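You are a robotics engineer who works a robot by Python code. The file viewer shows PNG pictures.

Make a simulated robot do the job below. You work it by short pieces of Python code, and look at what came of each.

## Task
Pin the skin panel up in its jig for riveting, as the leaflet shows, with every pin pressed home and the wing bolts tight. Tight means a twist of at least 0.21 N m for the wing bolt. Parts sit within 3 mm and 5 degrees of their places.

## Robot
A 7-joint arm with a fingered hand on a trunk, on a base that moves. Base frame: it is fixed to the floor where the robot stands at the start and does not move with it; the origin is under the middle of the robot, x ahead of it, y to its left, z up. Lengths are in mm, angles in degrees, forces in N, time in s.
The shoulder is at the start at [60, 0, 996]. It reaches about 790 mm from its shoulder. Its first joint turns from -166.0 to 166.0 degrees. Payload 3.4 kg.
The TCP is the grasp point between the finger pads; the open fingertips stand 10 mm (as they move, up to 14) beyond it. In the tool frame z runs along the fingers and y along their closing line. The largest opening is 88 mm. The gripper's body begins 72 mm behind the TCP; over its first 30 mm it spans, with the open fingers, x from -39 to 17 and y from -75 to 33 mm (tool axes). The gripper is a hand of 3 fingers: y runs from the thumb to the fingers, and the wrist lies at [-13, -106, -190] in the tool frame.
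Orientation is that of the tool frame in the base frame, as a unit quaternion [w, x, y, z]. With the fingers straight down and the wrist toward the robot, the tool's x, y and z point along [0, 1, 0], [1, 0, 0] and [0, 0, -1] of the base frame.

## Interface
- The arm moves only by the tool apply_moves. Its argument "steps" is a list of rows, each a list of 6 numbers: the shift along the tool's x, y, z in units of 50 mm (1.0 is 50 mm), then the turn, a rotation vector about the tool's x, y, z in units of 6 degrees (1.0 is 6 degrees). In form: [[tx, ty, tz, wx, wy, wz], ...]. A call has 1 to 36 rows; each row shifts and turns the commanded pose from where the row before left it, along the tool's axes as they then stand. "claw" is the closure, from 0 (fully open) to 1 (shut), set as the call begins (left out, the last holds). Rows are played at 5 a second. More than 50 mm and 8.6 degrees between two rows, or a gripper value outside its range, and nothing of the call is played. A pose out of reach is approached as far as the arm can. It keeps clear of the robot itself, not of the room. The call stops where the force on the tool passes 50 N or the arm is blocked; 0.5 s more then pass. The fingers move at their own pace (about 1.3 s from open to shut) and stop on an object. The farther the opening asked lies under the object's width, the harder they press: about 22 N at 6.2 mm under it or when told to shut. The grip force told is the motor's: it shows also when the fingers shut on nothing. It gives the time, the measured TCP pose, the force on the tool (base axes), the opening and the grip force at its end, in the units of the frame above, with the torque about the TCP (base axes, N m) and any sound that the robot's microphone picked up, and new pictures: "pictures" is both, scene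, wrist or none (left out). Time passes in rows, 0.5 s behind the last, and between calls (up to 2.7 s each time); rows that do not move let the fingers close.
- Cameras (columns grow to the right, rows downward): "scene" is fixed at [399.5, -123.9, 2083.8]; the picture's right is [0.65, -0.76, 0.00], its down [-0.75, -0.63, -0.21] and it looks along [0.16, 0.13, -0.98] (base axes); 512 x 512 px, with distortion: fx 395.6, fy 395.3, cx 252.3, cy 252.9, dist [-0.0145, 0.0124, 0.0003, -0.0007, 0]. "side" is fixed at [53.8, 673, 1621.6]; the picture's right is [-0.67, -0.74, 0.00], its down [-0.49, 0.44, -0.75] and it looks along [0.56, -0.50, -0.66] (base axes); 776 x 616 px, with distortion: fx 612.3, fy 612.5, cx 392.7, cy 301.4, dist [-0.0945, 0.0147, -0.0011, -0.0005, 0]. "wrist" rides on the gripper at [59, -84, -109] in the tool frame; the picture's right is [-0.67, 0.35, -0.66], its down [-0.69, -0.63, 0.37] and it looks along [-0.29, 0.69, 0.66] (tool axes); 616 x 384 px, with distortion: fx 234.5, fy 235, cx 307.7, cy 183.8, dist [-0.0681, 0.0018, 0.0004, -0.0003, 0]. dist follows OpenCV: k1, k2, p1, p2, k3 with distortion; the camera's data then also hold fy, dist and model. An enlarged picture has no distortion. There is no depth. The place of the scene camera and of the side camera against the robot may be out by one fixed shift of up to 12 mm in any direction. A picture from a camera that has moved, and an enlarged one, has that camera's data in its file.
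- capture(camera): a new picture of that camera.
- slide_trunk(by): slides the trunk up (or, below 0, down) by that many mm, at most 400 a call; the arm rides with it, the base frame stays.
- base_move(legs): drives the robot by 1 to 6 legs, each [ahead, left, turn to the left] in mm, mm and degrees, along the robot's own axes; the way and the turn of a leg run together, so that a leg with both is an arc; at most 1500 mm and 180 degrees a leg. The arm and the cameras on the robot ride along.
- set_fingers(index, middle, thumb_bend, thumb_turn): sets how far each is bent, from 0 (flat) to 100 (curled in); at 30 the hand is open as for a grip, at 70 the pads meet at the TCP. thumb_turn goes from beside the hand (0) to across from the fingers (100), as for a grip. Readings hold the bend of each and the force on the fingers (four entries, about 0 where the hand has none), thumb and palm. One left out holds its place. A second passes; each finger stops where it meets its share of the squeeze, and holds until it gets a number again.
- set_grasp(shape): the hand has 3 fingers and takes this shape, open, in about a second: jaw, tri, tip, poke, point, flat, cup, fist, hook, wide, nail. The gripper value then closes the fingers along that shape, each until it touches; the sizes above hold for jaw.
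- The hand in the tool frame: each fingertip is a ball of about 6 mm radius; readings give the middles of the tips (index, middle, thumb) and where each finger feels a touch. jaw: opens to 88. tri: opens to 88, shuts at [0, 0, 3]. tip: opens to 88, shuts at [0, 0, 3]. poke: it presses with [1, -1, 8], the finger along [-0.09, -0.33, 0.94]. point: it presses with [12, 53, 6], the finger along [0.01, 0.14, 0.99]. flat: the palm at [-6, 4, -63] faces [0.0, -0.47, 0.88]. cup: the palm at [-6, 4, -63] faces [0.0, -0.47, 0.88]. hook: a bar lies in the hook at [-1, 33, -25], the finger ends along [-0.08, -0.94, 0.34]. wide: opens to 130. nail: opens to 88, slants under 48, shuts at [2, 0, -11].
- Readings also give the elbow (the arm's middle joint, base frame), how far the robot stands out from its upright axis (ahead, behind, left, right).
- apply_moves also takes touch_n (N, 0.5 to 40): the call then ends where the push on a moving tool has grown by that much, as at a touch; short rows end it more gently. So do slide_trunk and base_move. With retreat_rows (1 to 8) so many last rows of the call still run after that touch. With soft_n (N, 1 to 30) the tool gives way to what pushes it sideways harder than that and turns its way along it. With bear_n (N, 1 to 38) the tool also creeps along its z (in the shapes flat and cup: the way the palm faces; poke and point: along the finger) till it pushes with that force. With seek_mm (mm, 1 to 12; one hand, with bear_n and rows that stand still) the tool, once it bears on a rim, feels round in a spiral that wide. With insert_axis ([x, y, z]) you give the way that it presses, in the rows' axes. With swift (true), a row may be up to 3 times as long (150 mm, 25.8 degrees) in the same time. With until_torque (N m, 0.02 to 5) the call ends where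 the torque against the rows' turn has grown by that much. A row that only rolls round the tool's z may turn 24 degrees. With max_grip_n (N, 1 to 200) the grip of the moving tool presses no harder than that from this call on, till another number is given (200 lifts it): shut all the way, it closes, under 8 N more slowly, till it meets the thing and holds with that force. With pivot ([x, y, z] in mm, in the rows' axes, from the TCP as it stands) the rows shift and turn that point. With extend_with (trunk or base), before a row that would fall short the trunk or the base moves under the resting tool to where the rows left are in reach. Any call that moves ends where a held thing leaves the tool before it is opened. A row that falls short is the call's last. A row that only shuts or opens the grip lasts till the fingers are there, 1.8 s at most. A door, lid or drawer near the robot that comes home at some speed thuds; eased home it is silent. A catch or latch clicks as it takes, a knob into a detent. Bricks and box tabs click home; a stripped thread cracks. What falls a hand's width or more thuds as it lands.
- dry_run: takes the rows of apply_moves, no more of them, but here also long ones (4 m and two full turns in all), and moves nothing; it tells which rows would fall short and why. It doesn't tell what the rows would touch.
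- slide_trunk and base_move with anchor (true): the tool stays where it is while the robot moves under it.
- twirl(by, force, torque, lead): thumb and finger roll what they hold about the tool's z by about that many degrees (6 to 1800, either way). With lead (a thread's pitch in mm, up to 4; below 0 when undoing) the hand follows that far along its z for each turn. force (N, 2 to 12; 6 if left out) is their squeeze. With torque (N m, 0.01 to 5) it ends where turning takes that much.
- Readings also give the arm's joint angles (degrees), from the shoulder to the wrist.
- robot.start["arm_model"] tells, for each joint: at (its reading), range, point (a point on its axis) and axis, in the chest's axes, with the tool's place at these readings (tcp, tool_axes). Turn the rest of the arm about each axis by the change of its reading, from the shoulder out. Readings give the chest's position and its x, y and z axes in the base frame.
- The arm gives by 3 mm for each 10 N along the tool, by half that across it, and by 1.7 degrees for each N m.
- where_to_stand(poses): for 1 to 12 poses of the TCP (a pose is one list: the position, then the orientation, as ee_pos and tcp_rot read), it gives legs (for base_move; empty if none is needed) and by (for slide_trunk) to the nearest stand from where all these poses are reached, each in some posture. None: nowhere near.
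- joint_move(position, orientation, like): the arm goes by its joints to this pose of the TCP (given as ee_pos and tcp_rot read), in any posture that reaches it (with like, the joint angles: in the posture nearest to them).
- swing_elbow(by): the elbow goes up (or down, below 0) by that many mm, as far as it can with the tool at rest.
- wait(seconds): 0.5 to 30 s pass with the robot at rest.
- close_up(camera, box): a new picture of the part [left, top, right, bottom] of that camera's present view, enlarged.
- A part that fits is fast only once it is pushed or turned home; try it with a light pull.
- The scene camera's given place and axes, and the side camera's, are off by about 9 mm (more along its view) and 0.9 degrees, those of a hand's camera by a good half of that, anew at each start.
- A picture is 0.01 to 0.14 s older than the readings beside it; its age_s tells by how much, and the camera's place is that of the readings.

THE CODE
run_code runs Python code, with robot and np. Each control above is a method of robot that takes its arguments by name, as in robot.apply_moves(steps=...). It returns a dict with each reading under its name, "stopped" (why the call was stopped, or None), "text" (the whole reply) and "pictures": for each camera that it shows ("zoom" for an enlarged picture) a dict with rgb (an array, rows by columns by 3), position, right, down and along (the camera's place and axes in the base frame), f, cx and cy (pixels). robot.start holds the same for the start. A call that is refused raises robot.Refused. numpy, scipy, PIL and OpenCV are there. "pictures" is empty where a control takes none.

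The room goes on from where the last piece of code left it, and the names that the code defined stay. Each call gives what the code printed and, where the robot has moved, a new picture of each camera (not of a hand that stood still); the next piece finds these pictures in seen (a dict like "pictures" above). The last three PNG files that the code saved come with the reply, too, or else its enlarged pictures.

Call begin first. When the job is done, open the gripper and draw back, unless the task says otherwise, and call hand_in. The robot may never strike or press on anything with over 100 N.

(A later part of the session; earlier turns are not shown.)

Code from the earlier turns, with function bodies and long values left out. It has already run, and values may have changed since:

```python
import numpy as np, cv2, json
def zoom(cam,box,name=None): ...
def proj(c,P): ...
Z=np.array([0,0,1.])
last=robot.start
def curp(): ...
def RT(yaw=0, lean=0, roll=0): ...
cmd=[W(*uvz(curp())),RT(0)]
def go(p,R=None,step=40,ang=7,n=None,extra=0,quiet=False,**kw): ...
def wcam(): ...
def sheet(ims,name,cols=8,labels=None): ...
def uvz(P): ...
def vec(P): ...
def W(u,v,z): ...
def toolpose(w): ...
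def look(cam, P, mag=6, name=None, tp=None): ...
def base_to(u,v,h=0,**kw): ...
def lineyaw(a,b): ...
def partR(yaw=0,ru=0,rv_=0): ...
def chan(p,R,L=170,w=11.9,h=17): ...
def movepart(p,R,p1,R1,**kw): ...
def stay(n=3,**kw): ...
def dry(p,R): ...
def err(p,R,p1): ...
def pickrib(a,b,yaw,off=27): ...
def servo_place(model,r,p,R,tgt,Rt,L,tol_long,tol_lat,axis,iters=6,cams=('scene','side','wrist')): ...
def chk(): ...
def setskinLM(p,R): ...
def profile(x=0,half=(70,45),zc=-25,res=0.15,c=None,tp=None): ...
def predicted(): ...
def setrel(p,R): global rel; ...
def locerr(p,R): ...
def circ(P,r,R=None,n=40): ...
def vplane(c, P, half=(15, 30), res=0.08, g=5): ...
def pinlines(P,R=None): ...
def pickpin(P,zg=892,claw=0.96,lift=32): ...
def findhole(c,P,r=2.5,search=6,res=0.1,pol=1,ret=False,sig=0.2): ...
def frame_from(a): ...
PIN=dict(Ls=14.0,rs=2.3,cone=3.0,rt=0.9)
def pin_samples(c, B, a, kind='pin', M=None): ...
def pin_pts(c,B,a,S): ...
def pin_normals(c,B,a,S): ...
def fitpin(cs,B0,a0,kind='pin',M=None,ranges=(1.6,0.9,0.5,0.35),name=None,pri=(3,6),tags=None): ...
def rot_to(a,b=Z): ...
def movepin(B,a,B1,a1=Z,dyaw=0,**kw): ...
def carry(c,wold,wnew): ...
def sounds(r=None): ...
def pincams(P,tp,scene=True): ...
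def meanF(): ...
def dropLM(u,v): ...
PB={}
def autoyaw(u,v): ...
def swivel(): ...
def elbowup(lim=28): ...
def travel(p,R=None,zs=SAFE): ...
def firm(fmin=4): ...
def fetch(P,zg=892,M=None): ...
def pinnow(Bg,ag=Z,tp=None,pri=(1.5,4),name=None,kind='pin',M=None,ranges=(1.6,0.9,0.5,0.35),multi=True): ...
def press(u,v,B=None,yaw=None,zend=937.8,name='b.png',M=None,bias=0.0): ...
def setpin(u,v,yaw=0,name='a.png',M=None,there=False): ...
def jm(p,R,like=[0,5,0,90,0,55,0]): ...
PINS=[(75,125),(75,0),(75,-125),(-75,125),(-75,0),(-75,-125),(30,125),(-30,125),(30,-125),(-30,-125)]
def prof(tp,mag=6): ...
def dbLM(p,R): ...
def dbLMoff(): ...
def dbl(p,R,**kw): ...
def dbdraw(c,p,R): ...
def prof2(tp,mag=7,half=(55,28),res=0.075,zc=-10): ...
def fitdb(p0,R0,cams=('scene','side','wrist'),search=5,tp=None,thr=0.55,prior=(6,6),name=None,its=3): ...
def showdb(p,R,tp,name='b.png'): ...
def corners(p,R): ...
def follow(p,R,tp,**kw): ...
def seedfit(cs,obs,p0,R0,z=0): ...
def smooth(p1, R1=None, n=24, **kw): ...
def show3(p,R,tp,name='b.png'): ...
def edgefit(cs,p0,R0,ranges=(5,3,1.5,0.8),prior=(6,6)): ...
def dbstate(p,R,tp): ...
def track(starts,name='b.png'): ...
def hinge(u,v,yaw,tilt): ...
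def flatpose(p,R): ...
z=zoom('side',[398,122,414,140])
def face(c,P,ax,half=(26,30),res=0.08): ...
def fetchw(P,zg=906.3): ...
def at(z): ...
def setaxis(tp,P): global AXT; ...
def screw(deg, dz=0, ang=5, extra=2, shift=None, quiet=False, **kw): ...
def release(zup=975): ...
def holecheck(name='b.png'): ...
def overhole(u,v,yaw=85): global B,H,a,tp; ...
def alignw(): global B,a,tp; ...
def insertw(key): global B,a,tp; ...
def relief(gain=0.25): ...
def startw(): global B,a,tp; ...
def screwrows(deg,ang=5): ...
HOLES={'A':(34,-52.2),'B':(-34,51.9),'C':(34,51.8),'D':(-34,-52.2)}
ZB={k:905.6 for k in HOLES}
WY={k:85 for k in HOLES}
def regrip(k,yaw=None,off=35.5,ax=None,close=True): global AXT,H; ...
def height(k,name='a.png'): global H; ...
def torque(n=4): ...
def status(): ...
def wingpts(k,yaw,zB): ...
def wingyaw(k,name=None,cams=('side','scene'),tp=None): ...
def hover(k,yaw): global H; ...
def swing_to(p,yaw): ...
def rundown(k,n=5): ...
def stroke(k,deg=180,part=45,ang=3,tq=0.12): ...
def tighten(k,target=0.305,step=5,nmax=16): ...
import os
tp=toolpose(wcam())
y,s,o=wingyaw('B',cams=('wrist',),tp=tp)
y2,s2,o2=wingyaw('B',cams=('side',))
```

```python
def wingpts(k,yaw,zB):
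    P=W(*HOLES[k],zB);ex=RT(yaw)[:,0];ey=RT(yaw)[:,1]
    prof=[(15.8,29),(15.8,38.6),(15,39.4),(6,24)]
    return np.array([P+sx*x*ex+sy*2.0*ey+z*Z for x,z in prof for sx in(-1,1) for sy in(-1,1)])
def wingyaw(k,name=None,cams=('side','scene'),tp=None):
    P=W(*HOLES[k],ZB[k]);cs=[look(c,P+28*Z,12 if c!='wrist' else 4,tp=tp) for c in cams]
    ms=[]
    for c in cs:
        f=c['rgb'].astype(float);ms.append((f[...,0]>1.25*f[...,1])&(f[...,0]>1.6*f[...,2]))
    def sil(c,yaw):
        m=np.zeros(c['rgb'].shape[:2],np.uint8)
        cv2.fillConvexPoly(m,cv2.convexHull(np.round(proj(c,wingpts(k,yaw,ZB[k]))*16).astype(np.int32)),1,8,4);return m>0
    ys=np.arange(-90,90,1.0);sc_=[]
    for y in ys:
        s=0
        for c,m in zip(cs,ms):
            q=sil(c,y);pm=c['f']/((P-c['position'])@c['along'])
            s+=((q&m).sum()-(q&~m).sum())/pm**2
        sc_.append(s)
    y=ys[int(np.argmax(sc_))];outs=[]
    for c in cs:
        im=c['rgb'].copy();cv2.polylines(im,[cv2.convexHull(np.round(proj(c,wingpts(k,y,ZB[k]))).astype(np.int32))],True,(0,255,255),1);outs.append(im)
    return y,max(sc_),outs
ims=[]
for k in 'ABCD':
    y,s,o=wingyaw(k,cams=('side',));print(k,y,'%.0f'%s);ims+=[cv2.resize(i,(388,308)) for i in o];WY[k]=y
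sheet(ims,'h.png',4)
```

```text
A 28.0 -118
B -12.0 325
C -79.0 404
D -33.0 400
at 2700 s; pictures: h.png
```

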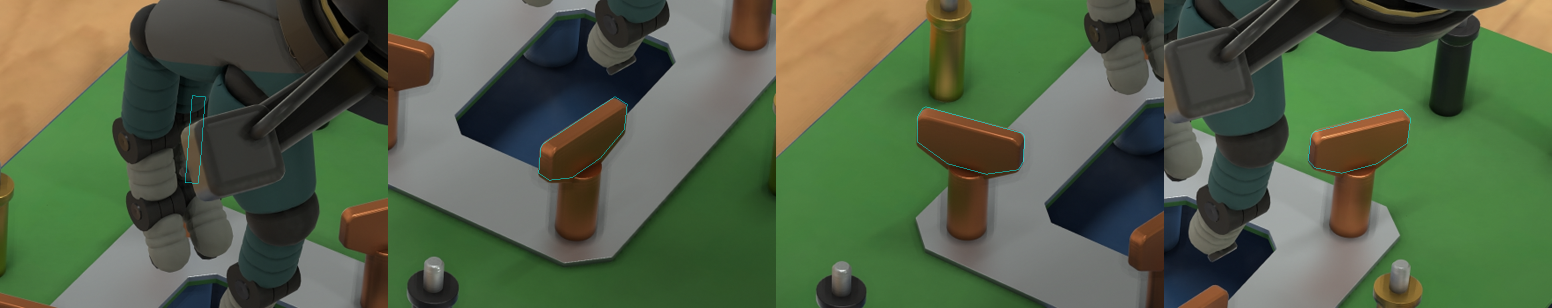

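```python
ZB['B']=901.7
regrip('B',-12,off=35)
print(last['fingertips'])
screw(10,0,ang=1.5,extra=1,quiet=True);status()
ok=tighten('B');print(ok)
sheet([look('side',at(925),12)['rgb']],'i.png',1)
```

```text
grip B F [ 2.14 -0.03  0.09] M [-0.01 -0.06  0.04] [14.3, 8.4, 0.0, 0.1, 19.6, 0.0] 0.0 swivel 8
[[4.8, 6.2, 3.5], [-11.0, 6.1, 3.9], [-0.7, -4.8, 1.5]]
   yaw -21.6 cmd -22.0 Mz 0.088 [0.13 0.1  0.06 0.1 ] F [3.87 1.56 0.17] ff [12.9 12.8 22.1] tips [[4.0, 3.5], [-11.8, 7.1], [-2.3, -5.4]] []
   yaw -27.0 cmd -27.0 Mz 0.086 [0.17 0.15 0.03 0.02] F [2.68 0.72 0.88] ff [13.7  9.4 21.8] tips [[4.8, 4.1], [-10.3, 6.8], [-2.1, -6.2]] []
   yaw -31.9 cmd -32.0 Mz 0.093 [0.05 0.08 0.1  0.13] F [-1.67 -0.81 -0.08] ff [11.9 10.5 23.3] tips [[5.5, 3.3], [-9.4, 7.0], [0.2, -7.1]] []
   yaw -36.6 cmd -37.0 Mz 0.120 [0.08 0.07 0.13 0.2 ] F [-0.05 -0.31  0.76] ff [12.6 13.2 25.9] tips [[6.0, 2.3], [-7.2, 8.4], [0.5, -6.7]] []
   yaw -41.9 cmd -42.0 Mz 0.174 [0.23 0.23 0.13 0.1 ] F [-0.94 -0.42  0.27] ff [13.7  9.3 23.2] tips [[4.5, 4.3], [-4.7, 5.9], [2.4, -6.6]] []
   yaw -46.8 cmd -47.0 Mz 0.223 [0.24 0.25 0.25 0.14] F [-1.28 -0.16  0.21] ff [10.3 11.9 22.7] tips [[8.7, 4.9], [-6.6, 6.7], [2.3, -7.2]] []
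   yaw -51.6 cmd -52.0 Mz 0.232 [0.22 0.26 0.22 0.24] F [2.69 1.18 0.48] ff [12.9 15.7 26.8] tips [[4.9, 2.7], [-12.0, 7.3], [0.4, -7.5]] []
   yaw -56.5 cmd -57.0 Mz 0.186 [0.17 0.16 0.23 0.17] F [-0.82  0.78 -0.01] ff [13.  12.4 26.3] tips [[2.8, 3.6], [-8.8, 7.9], [-1.0, -7.1]] []
   yaw -61.6 cmd -62.0 Mz 0.254 [0.25 0.29 0.17 0.31] F [2.32 1.32 0.75] ff [12.8 17.8 28.2] tips [[1.6, 3.9], [-10.2, 7.9], [-0.9, -6.7]] []
   yaw -66.9 cmd -67.0 Mz 0.222 [0.28 0.14 0.2  0.23] F [-3.17  1.7   0.37] ff [ 7.9 15.  26.6] tips [[6.0, 3.6], [-8.3, 8.3], [1.6, -5.5]] []
   yaw -71.5 cmd -72.0 Mz 0.288 [0.27 0.28 0.3  0.29] F [-1.46  0.27  0.37] ff [ 7.  18.7 26.9] tips [[6.0, 3.6], [-8.3, 8.9], [0.3, -6.4]] []
   yaw -76.3 cmd -77.0 Mz 0.331 [0.33 0.31 0.33 0.35] F [-1.94 -0.28  0.6 ] ff [ 6.5 20.  27.5] tips [[6.2, 2.9], [-8.1, 10.1], [0.0, -6.3]] []
True
at 2751 s; pictures: scene, wrist, side, i.png
```

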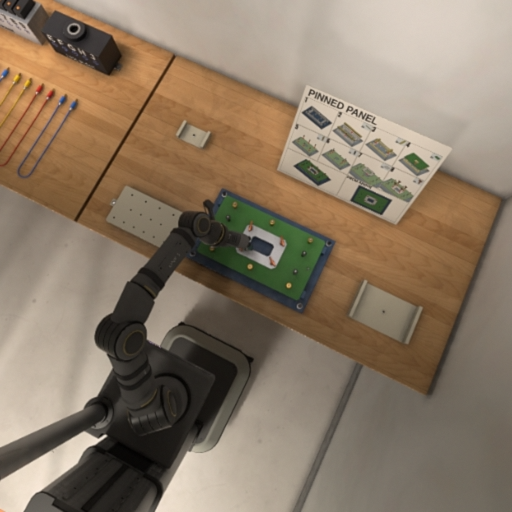

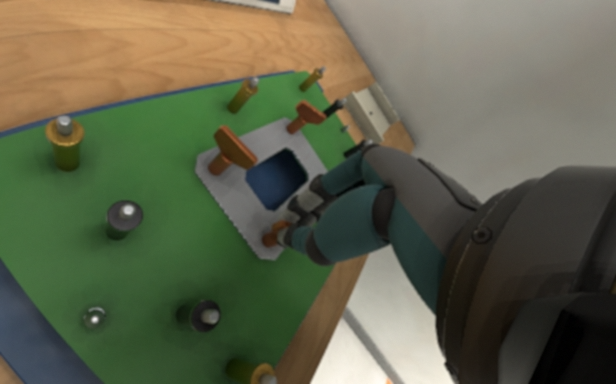

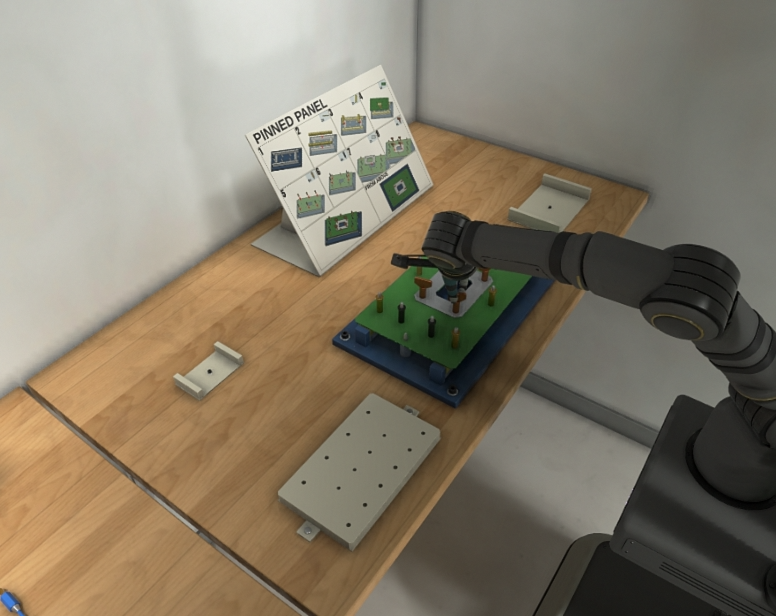

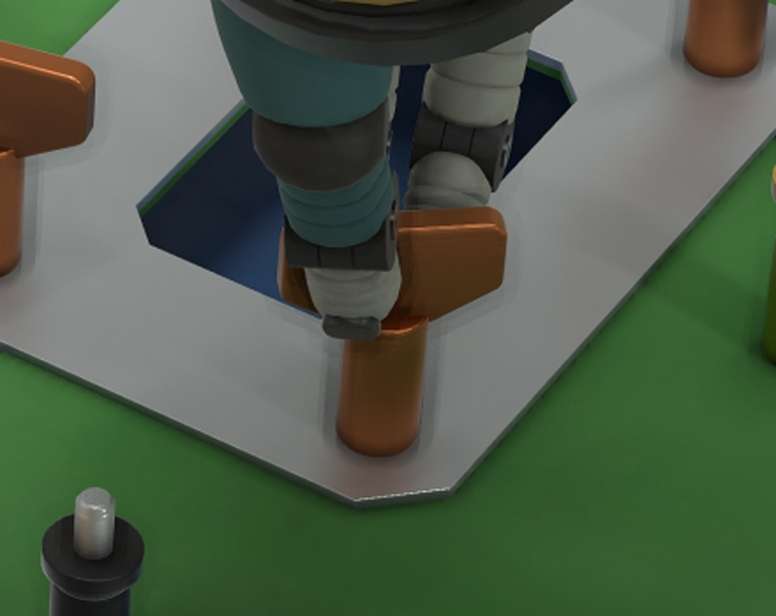

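```python
stay(4,claw=1-24/88,quiet=True)
status()
release(980)
swing_to(np.array([cmd[0][0],cmd[0][1],1030]),0)
elbowup(10)
base_to(-588,-45)
go(W(-34,-170,1080),RT(0),step=25,quiet=True,extra=2)
ims=[]
for k in 'ABCD':
    y,s,o=wingyaw(k);print(k,y,'%.0f'%s,'z %.2f'%height(k,None));ims+=[cv2.resize(i,(388,308)) for i in o];WY[k]=y
sheet(ims,'j.png',4)
```

```text
yaw -77.0 cmd -77.0 Mz -0.013 [-0.01  0.    0.01 -0.05] F [ 0.12 -0.08  0.08] ff [0.  0.1 0. ] tips [[5.3, 17.3], [-9.1, 18.3], [-0.1, -19.0]] []
   swivel 28 -> 12 [-27.5, 32.2, -22.1, 73.4, -26.2, 75.0, 92.1]
base [-586.1  -43.2   -0. ] None
   height A z 901.70 side miss px 0.1 [35] turned 1560
A -52.0 590 z 901.70
   height B z 901.82 side miss px 1.0 [26] turned 1547
B -49.0 568 z 901.82
   height C z 901.70 side miss px 0.5 [36] turned 1606
C -78.0 556 z 901.70
   height D z 901.86 side miss px 0.1 [27] turned 1558
D -34.0 558 z 901.86
at 2766 s; pictures: scene, wrist, side, j.png
```

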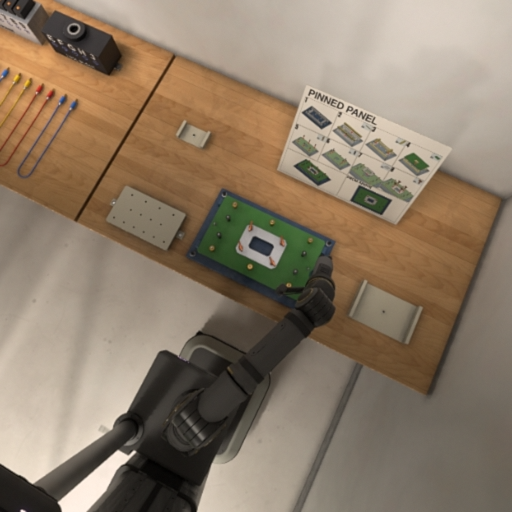

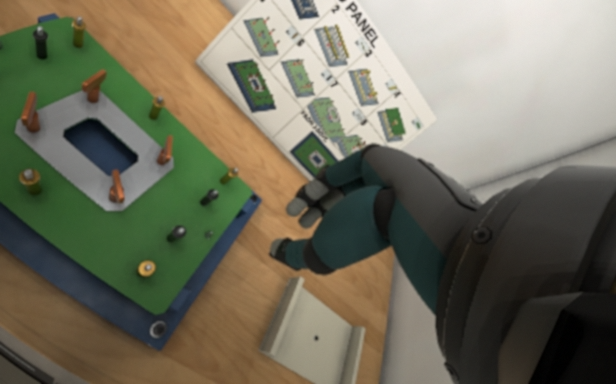

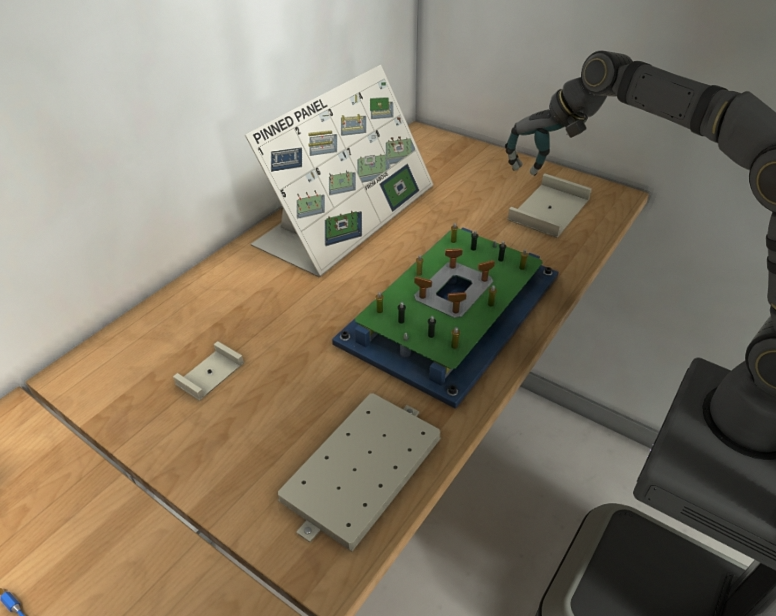

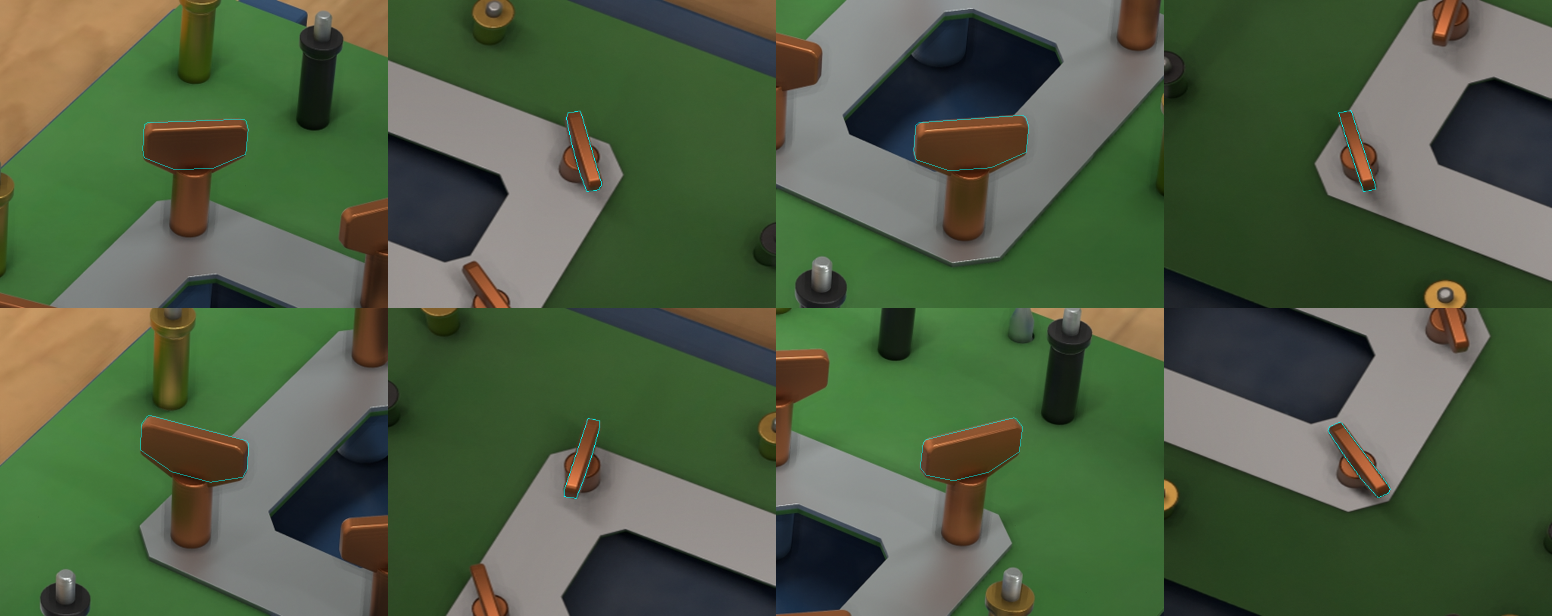

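```python
ZB['D']=901.75
e=hover('D',-34)
assert e<2.5
regrip('D',-34,off=35.3)
screw(10,0,ang=1.5,extra=1,quiet=True);status()
ok=tighten('D',target=0.30,step=4);print(ok)
stay(4,claw=1-24/88,quiet=True)
status()
release(985)
y,s,o=wingyaw('D',cams=('side',));print(y,s);sheet(o,'k.png',1)
```

```text
hover fit [ 0.09 -1.16 -0.82] [22, 23] TCP [-33.2  -49.86 972.85] swivel 6.3120257427894115 [-23.3, 16.1, -19.0, 96.9, -27.6, 41.7, 56.7] [80.0, -140.0]
   grip D F [ 0.28 -0.89  0.09] M [-0.06 -0.03  0.01] [13.9, 7.5, 0.0, 0.0, 20.2, 0.0] 0.0 swivel 7
   yaw -43.7 cmd -44.0 Mz 0.097 [0.1  0.1  0.09 0.14] F [ 3.47 -1.09  0.08] ff [12.6 11.2 20.4] tips [[3.2, 3.6], [-10.0, 6.9], [-0.8, -7.3]] []
   yaw -47.9 cmd -48.0 Mz 0.102 [0.1  0.08 0.1  0.13] F [0.17 0.15 0.64] ff [11.1 11.  22.5] tips [[4.9, 3.3], [-8.9, 6.8], [-0.8, -7.3]] []
   yaw -51.6 cmd -52.0 Mz 0.253 [0.27 0.25 0.29 0.23] F [4.72 1.18 0.76] ff [ 9.8 17.2 24.3] tips [[3.0, 2.3], [-11.5, 7.2], [-2.3, -5.9]] []
   yaw -55.7 cmd -56.0 Mz 0.260 [0.18 0.29 0.29 0.28] F [0.15 0.23 0.68] ff [ 8.7 18.7 26.3] tips [[7.8, 1.0], [-9.9, 8.1], [-1.8, -8.8]] []
   yaw -59.7 cmd -60.0 Mz 0.243 [0.31 0.24 0.2  0.2 ] F [-3.9  -0.56  0.17] ff [ 8.4 14.5 26.2] tips [[6.5, 2.2], [-8.4, 6.8], [-0.3, -8.6]] []
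   yaw -63.6 cmd -64.0 Mz 0.268 [0.27 0.28 0.31 0.24] F [ 0.19 -2.49  0.69] ff [10.3 17.8 26.3] tips [[6.6, 2.4], [-8.8, 7.6], [-0.8, -8.6]] []
   yaw -67.7 cmd -68.0 Mz 0.308 [0.29 0.3  0.31 0.32] F [-0.99  0.53  0.62] ff [ 6.8 20.1 26.9] tips [[4.7, 2.7], [-10.1, 7.8], [-0.8, -8.6]] []
True
   yaw -68.2 cmd -68.0 Mz 0.003 [ 0.02 -0.02 -0.04  0.05] F [-0.05  0.14 -0.03] ff [0. 0. 0.] tips [[4.6, 18.3], [-8.9, 17.7], [-0.6, -19.4]] []
-45.0 421.88194371601793
at 2807 s; pictures: scene, wrist, side, c.png, k.png
```

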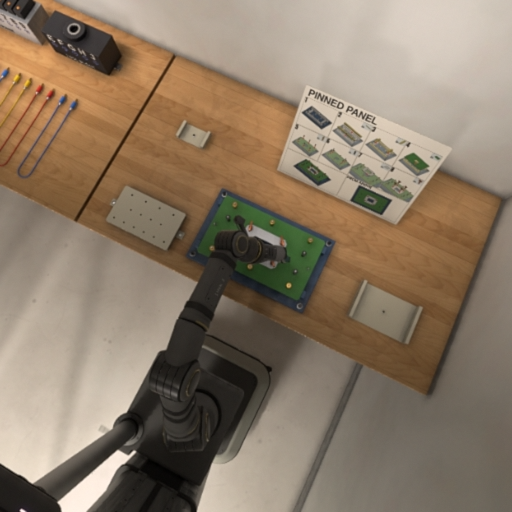

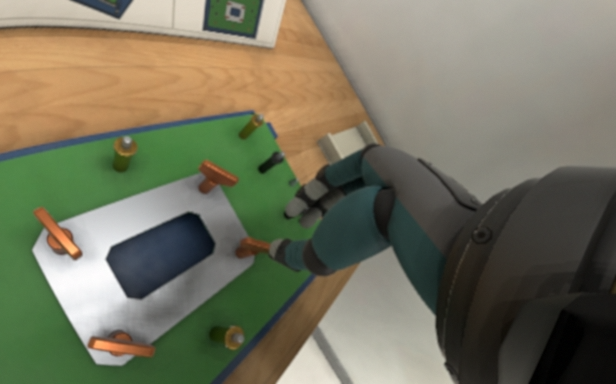

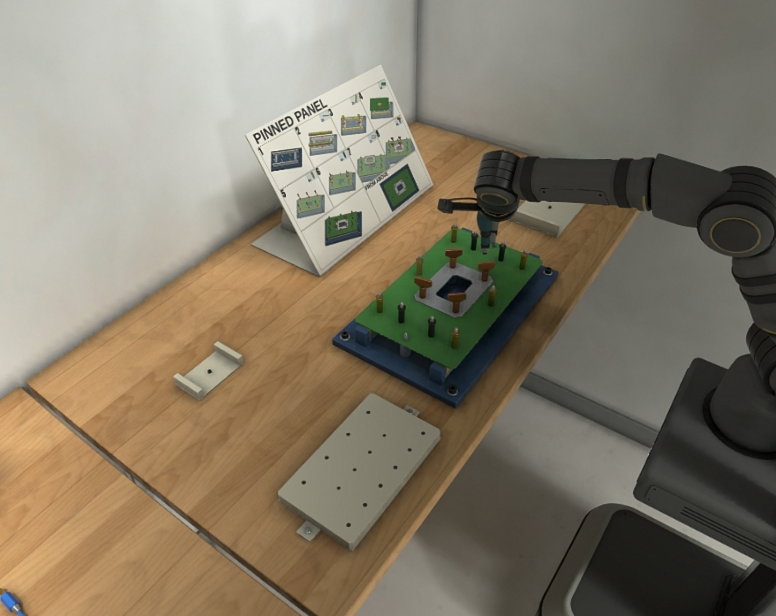

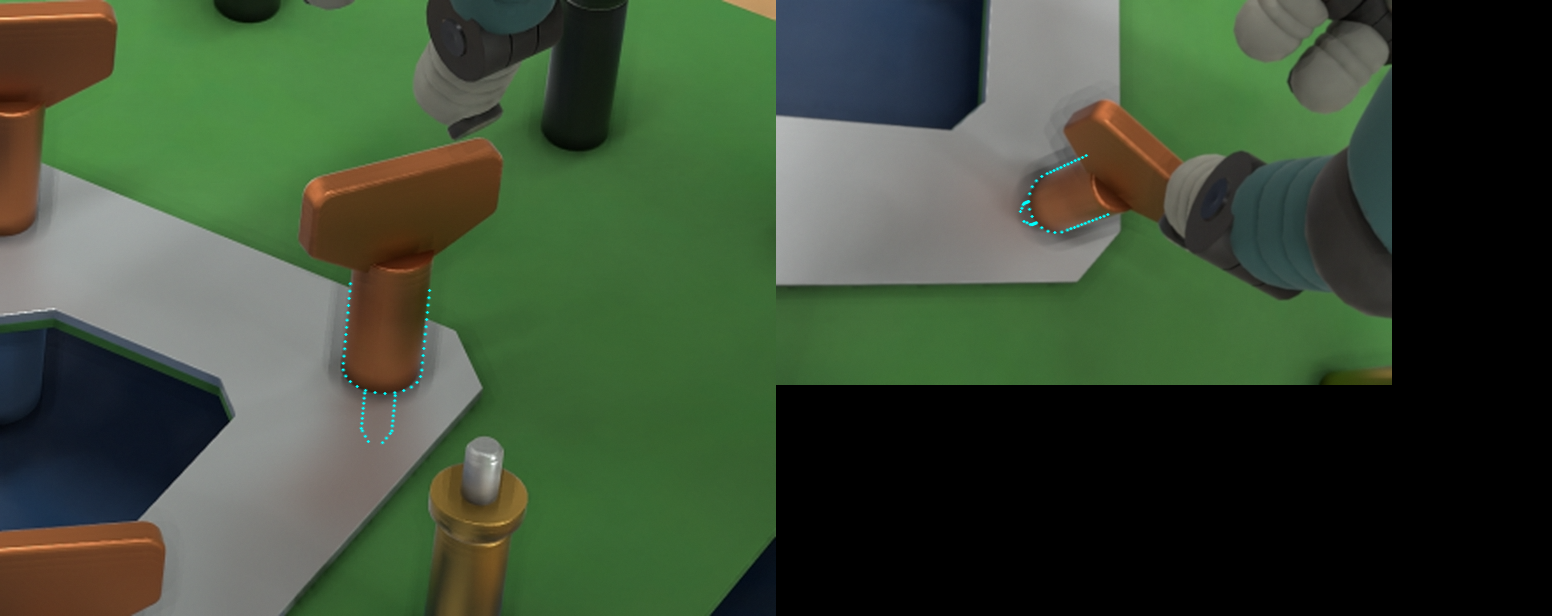

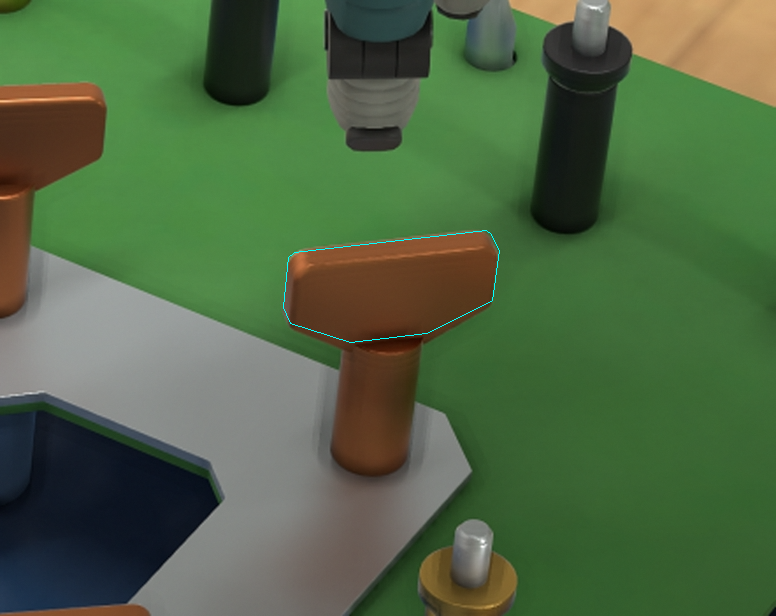

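```python
swing_to(np.array([cmd[0][0],cmd[0][1],1060]),0)
elbowup(10)
go(W(-130,-260,1140),RT(0),step=25,claw=0.0,extra=4)
print(PINS,PB if 'PB' in globals() else None,PIN)
ims=[]
for (u,v) in [(75,125),(75,0),(75,-125),(-75,125),(-75,0),(-75,-125),(30,125),(-30,125),(30,-125),(-30,-125)]:
    P=W(u,v,900.9);M=PIN if abs(u)>50 else PB
    cs=[look('side',P+18*Z,14),look('scene',P+18*Z,14)]
    Bm,am,inl,outs=fitpin(cs,P,Z,M=M,pri=(1.0,1.0))
    print((u,v),uvz(Bm),vec(am),inl);ims.append(cv2.resize(outs[0][:,188:588],(300,462)))
sheet(ims,'pins.png',5)
sheet([look('side',W(0,0,900),2.8)['rgb'],look('scene',W(0,0,900),3.2)['rgb']],'final.png',2)
z=zoom('side',[240,60,440,280]);sheet([z['rgb']],'leaf.png',1)
```

```text
t 2813.0 uvz [-128.29 -259.41 1138.3 ] yaw 0.0 F [ 0.44 -0.31  0.4 ] M [-0.02 -0.01  0.02] w 87.7 g 0.0 stop None J [ 16.1   7.4 -23.9  76.8  27.5  68.5 -43. ]
[(75, 125), (75, 0), (75, -125), (-75, 125), (-75, 0), (-75, -125), (30, 125), (-30, 125), (30, -125), (-30, -125)] {(75, 0): array([681.59,  47.57, 906.78]), (-75, -125): array([ 564.2 , -108.29,  901.04]), (-75, 0): array([535.91,  13.2 , 901.07]), (-75, 125): array([507.31, 134.84, 900.79]), (30, -125): array([666.22, -84.09, 901.01]), (30, 125): array([609.36, 158.94, 900.68]), (-30, -125): array([608.07, -98.04, 900.85]), (-30, 125): array([550.78, 145.44, 900.75])} {'Ls': 15.0, 'rs': 2.35, 'cone': 3.0, 'rt': 0.9}
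(75, 125) [ 75.02 124.77 899.96] [0. 0. 1.] [43, 56]
(75, 0) [ 74.93  -0.37 900.52] [0.01 0.   1.  ] [54, 57]
(75, -125) [  74.87 -125.15  900.75] [ 0. -0.  1.] [55, 55]
(-75, 125) [-75.07 124.84 900.6 ] [ 0. -0.  1.] [60, 51]
(-75, 0) [-74.51  -0.96 900.75] [-0.01  0.02  1.  ] [54, 34]
(-75, -125) [ -75.23 -124.44  901.1 ] [-0.   -0.02  1.  ] [54, 35]
Traceback (most recent call last):
  File "code230", line 9, in <module>
    Bm,am,inl,outs=fitpin(cs,P,Z,M=M,pri=(1.0,1.0))
                   ~~~~~~^^^^^^^^^^^^^^^^^^^^^^^^^^
  File "code68", line 48, in fitpin
    S,_,_=pin_samples(c,B,a,kind,M)
          ~~~~~~~~~~~^^^^^^^^^^^^^^
  File "code68", line 17, in pin_samples
    Ls,rs=M['Ls'],M['rs']
          ~^^^^^^
KeyError: 'Ls'
at 2813 s; pictures: scene, wrist, side, 3751_zoom.png, 3752_zoom.png, 3753_zoom.png
```

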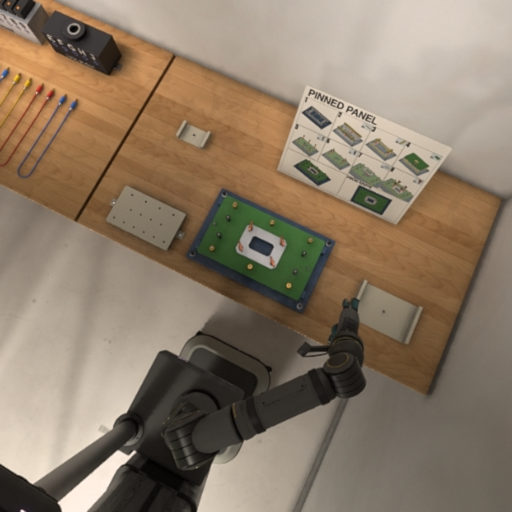

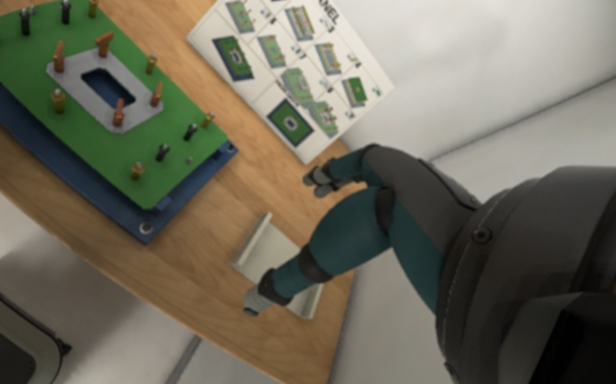

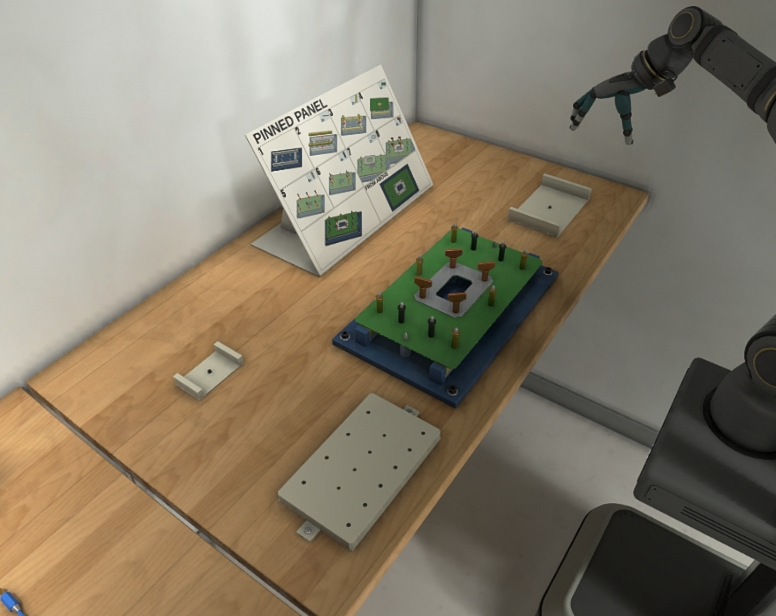

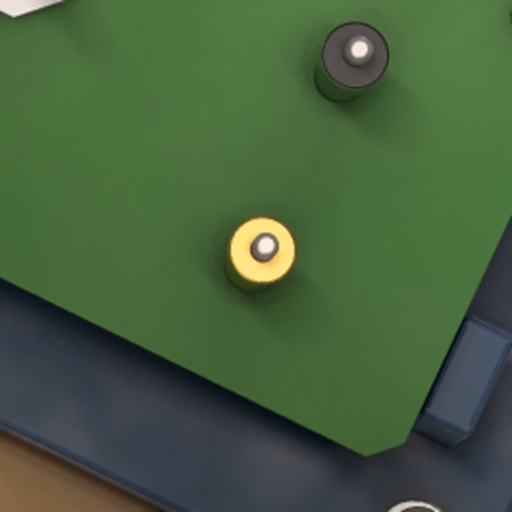

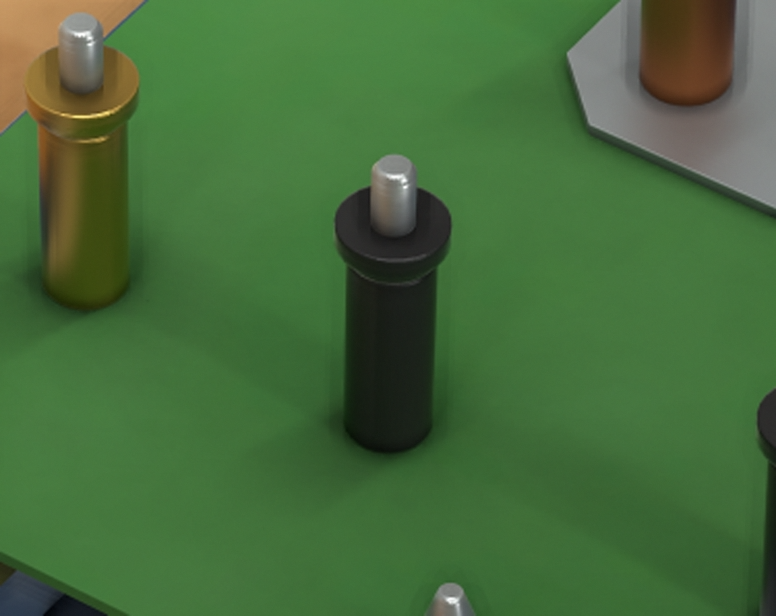

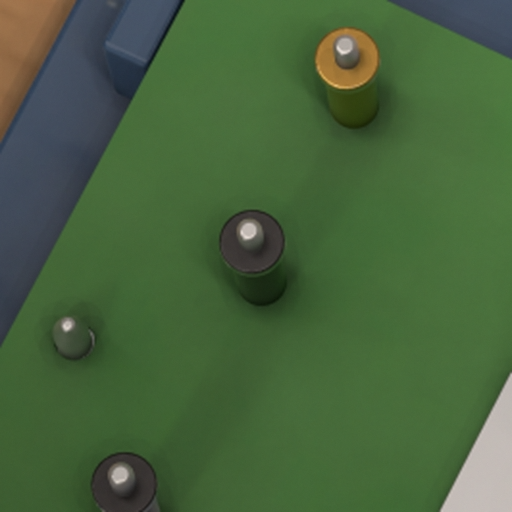

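```python
ims=[]
for (u,v) in PINS:
    P=W(u,v,900.9)
    cs=[look('side',P+18*Z,14),look('scene',P+18*Z,14)]
    Bm,am,inl,outs=fitpin(cs,P,Z,M=PIN,pri=(1.0,0.3))
    print((u,v),uvz(Bm),vec(am),inl);ims.append(cv2.resize(cs[0]['rgb'][:,188:588],(300,462)))
sheet(ims,'pins.png',5)
sheet([look('side',W(0,0,900),2.8)['rgb'],look('scene',W(0,0,900),3.2)['rgb']],'final.png',2)
z=zoom('side',[240,60,440,280]);z2=zoom('scene',[270,80,460,230]);sheet([z['rgb'],z2['rgb']],'leaf.png',2)
```

```text
(75, 125) [ 74.99 124.79 899.99] [0. 0. 1.] [43, 57]
(75, 0) [ 74.94  -0.36 900.53] [0.01 0.   1.  ] [54, 60]
(75, -125) [  74.88 -125.16  900.78] [ 0. -0.  1.] [57, 53]
(-75, 125) [-75.08 124.85 900.64] [ 0. -0.  1.] [58, 53]
(-75, 0) [-74.57  -0.91 900.73] [-0.01  0.02  1.  ] [51, 35]
(-75, -125) [ -75.26 -124.54  901.1 ] [-0.   -0.02  1.  ] [54, 33]
(30, 125) [ 29.75 124.8  900.61] [-0.01 -0.    1.  ] [50, 46]
(-30, 125) [-30.09 124.66 900.38] [0. 0. 1.] [55, 50]
(30, -125) [  30.   -125.34  900.59] [ 0.01 -0.    1.  ] [55, 52]
(-30, -125) [ -30.1  -125.42  900.73] [ 0.01 -0.    1.  ] [51, 51]
at 2813 s; pictures: pins.png, final.png, leaf.png
```

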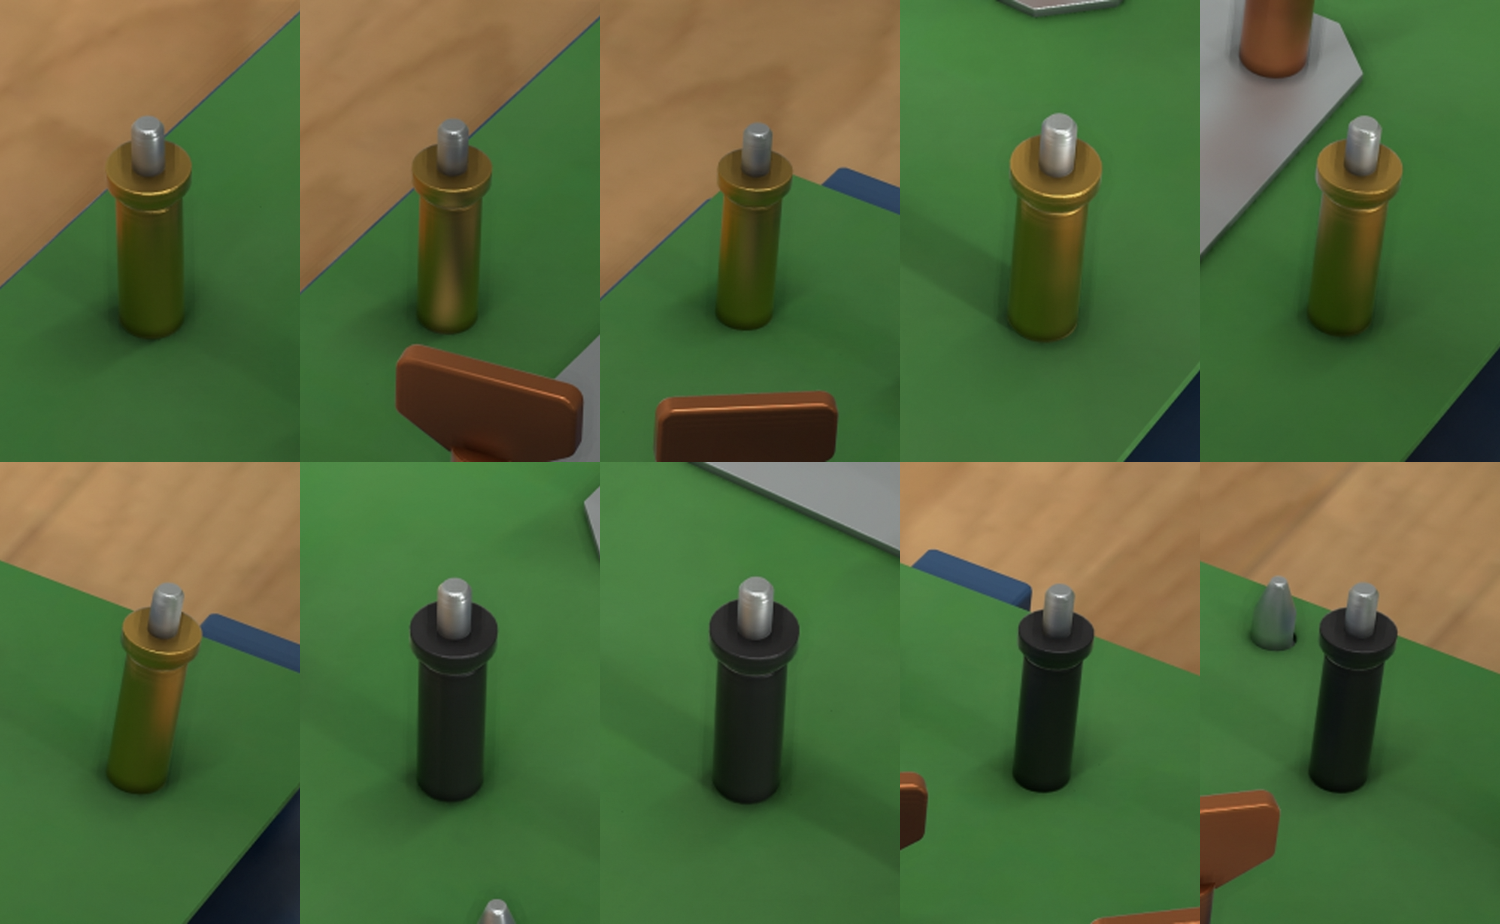

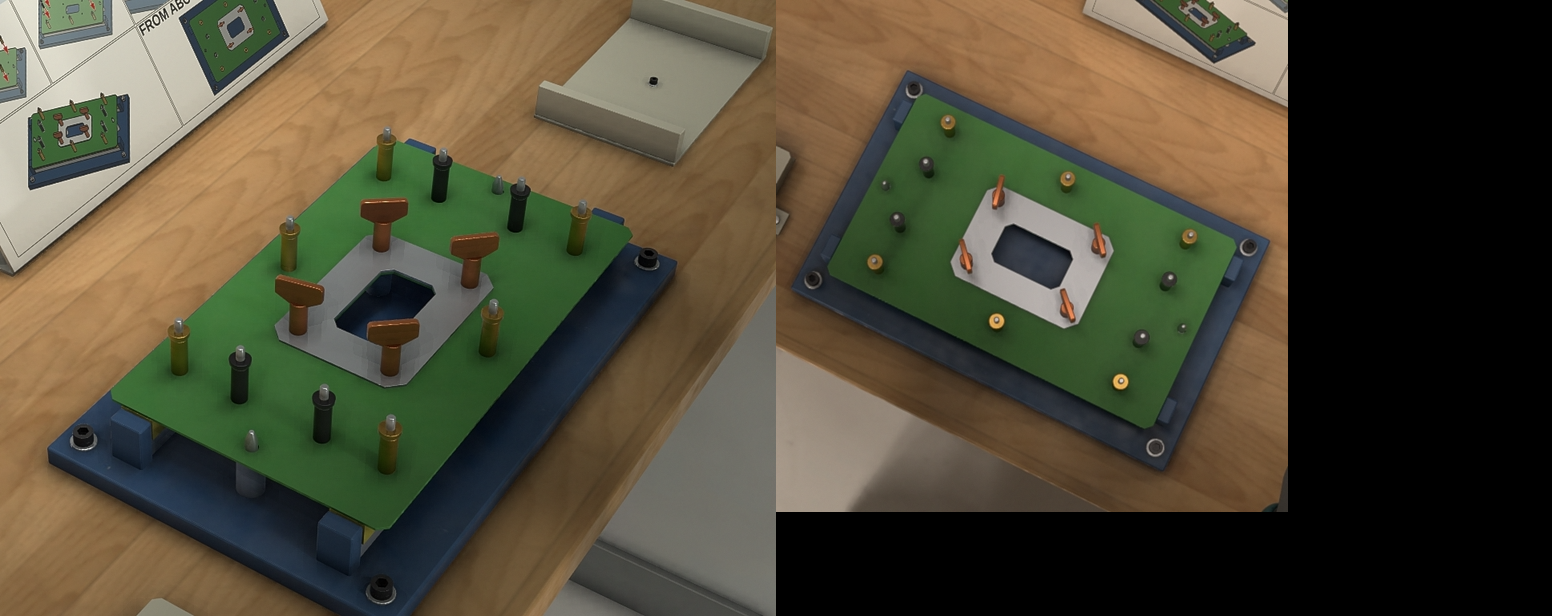

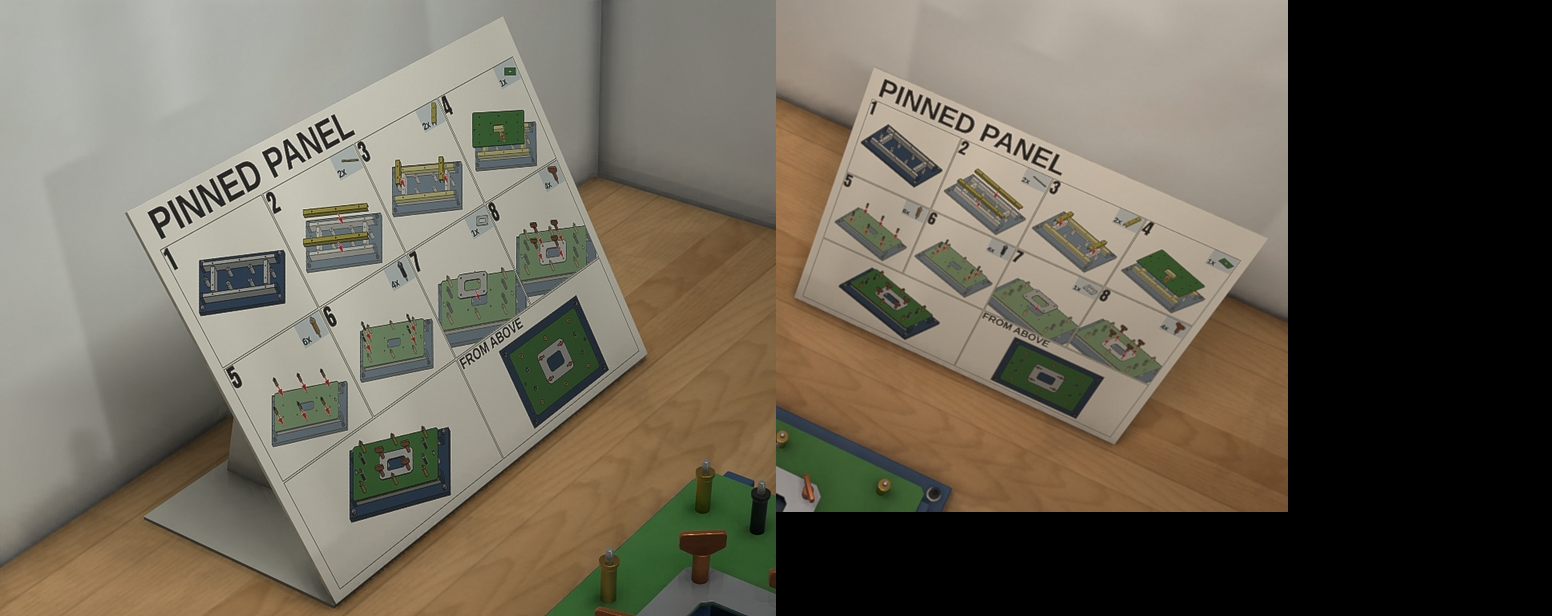

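Request:
hand_in()

```text
Handed in.
```

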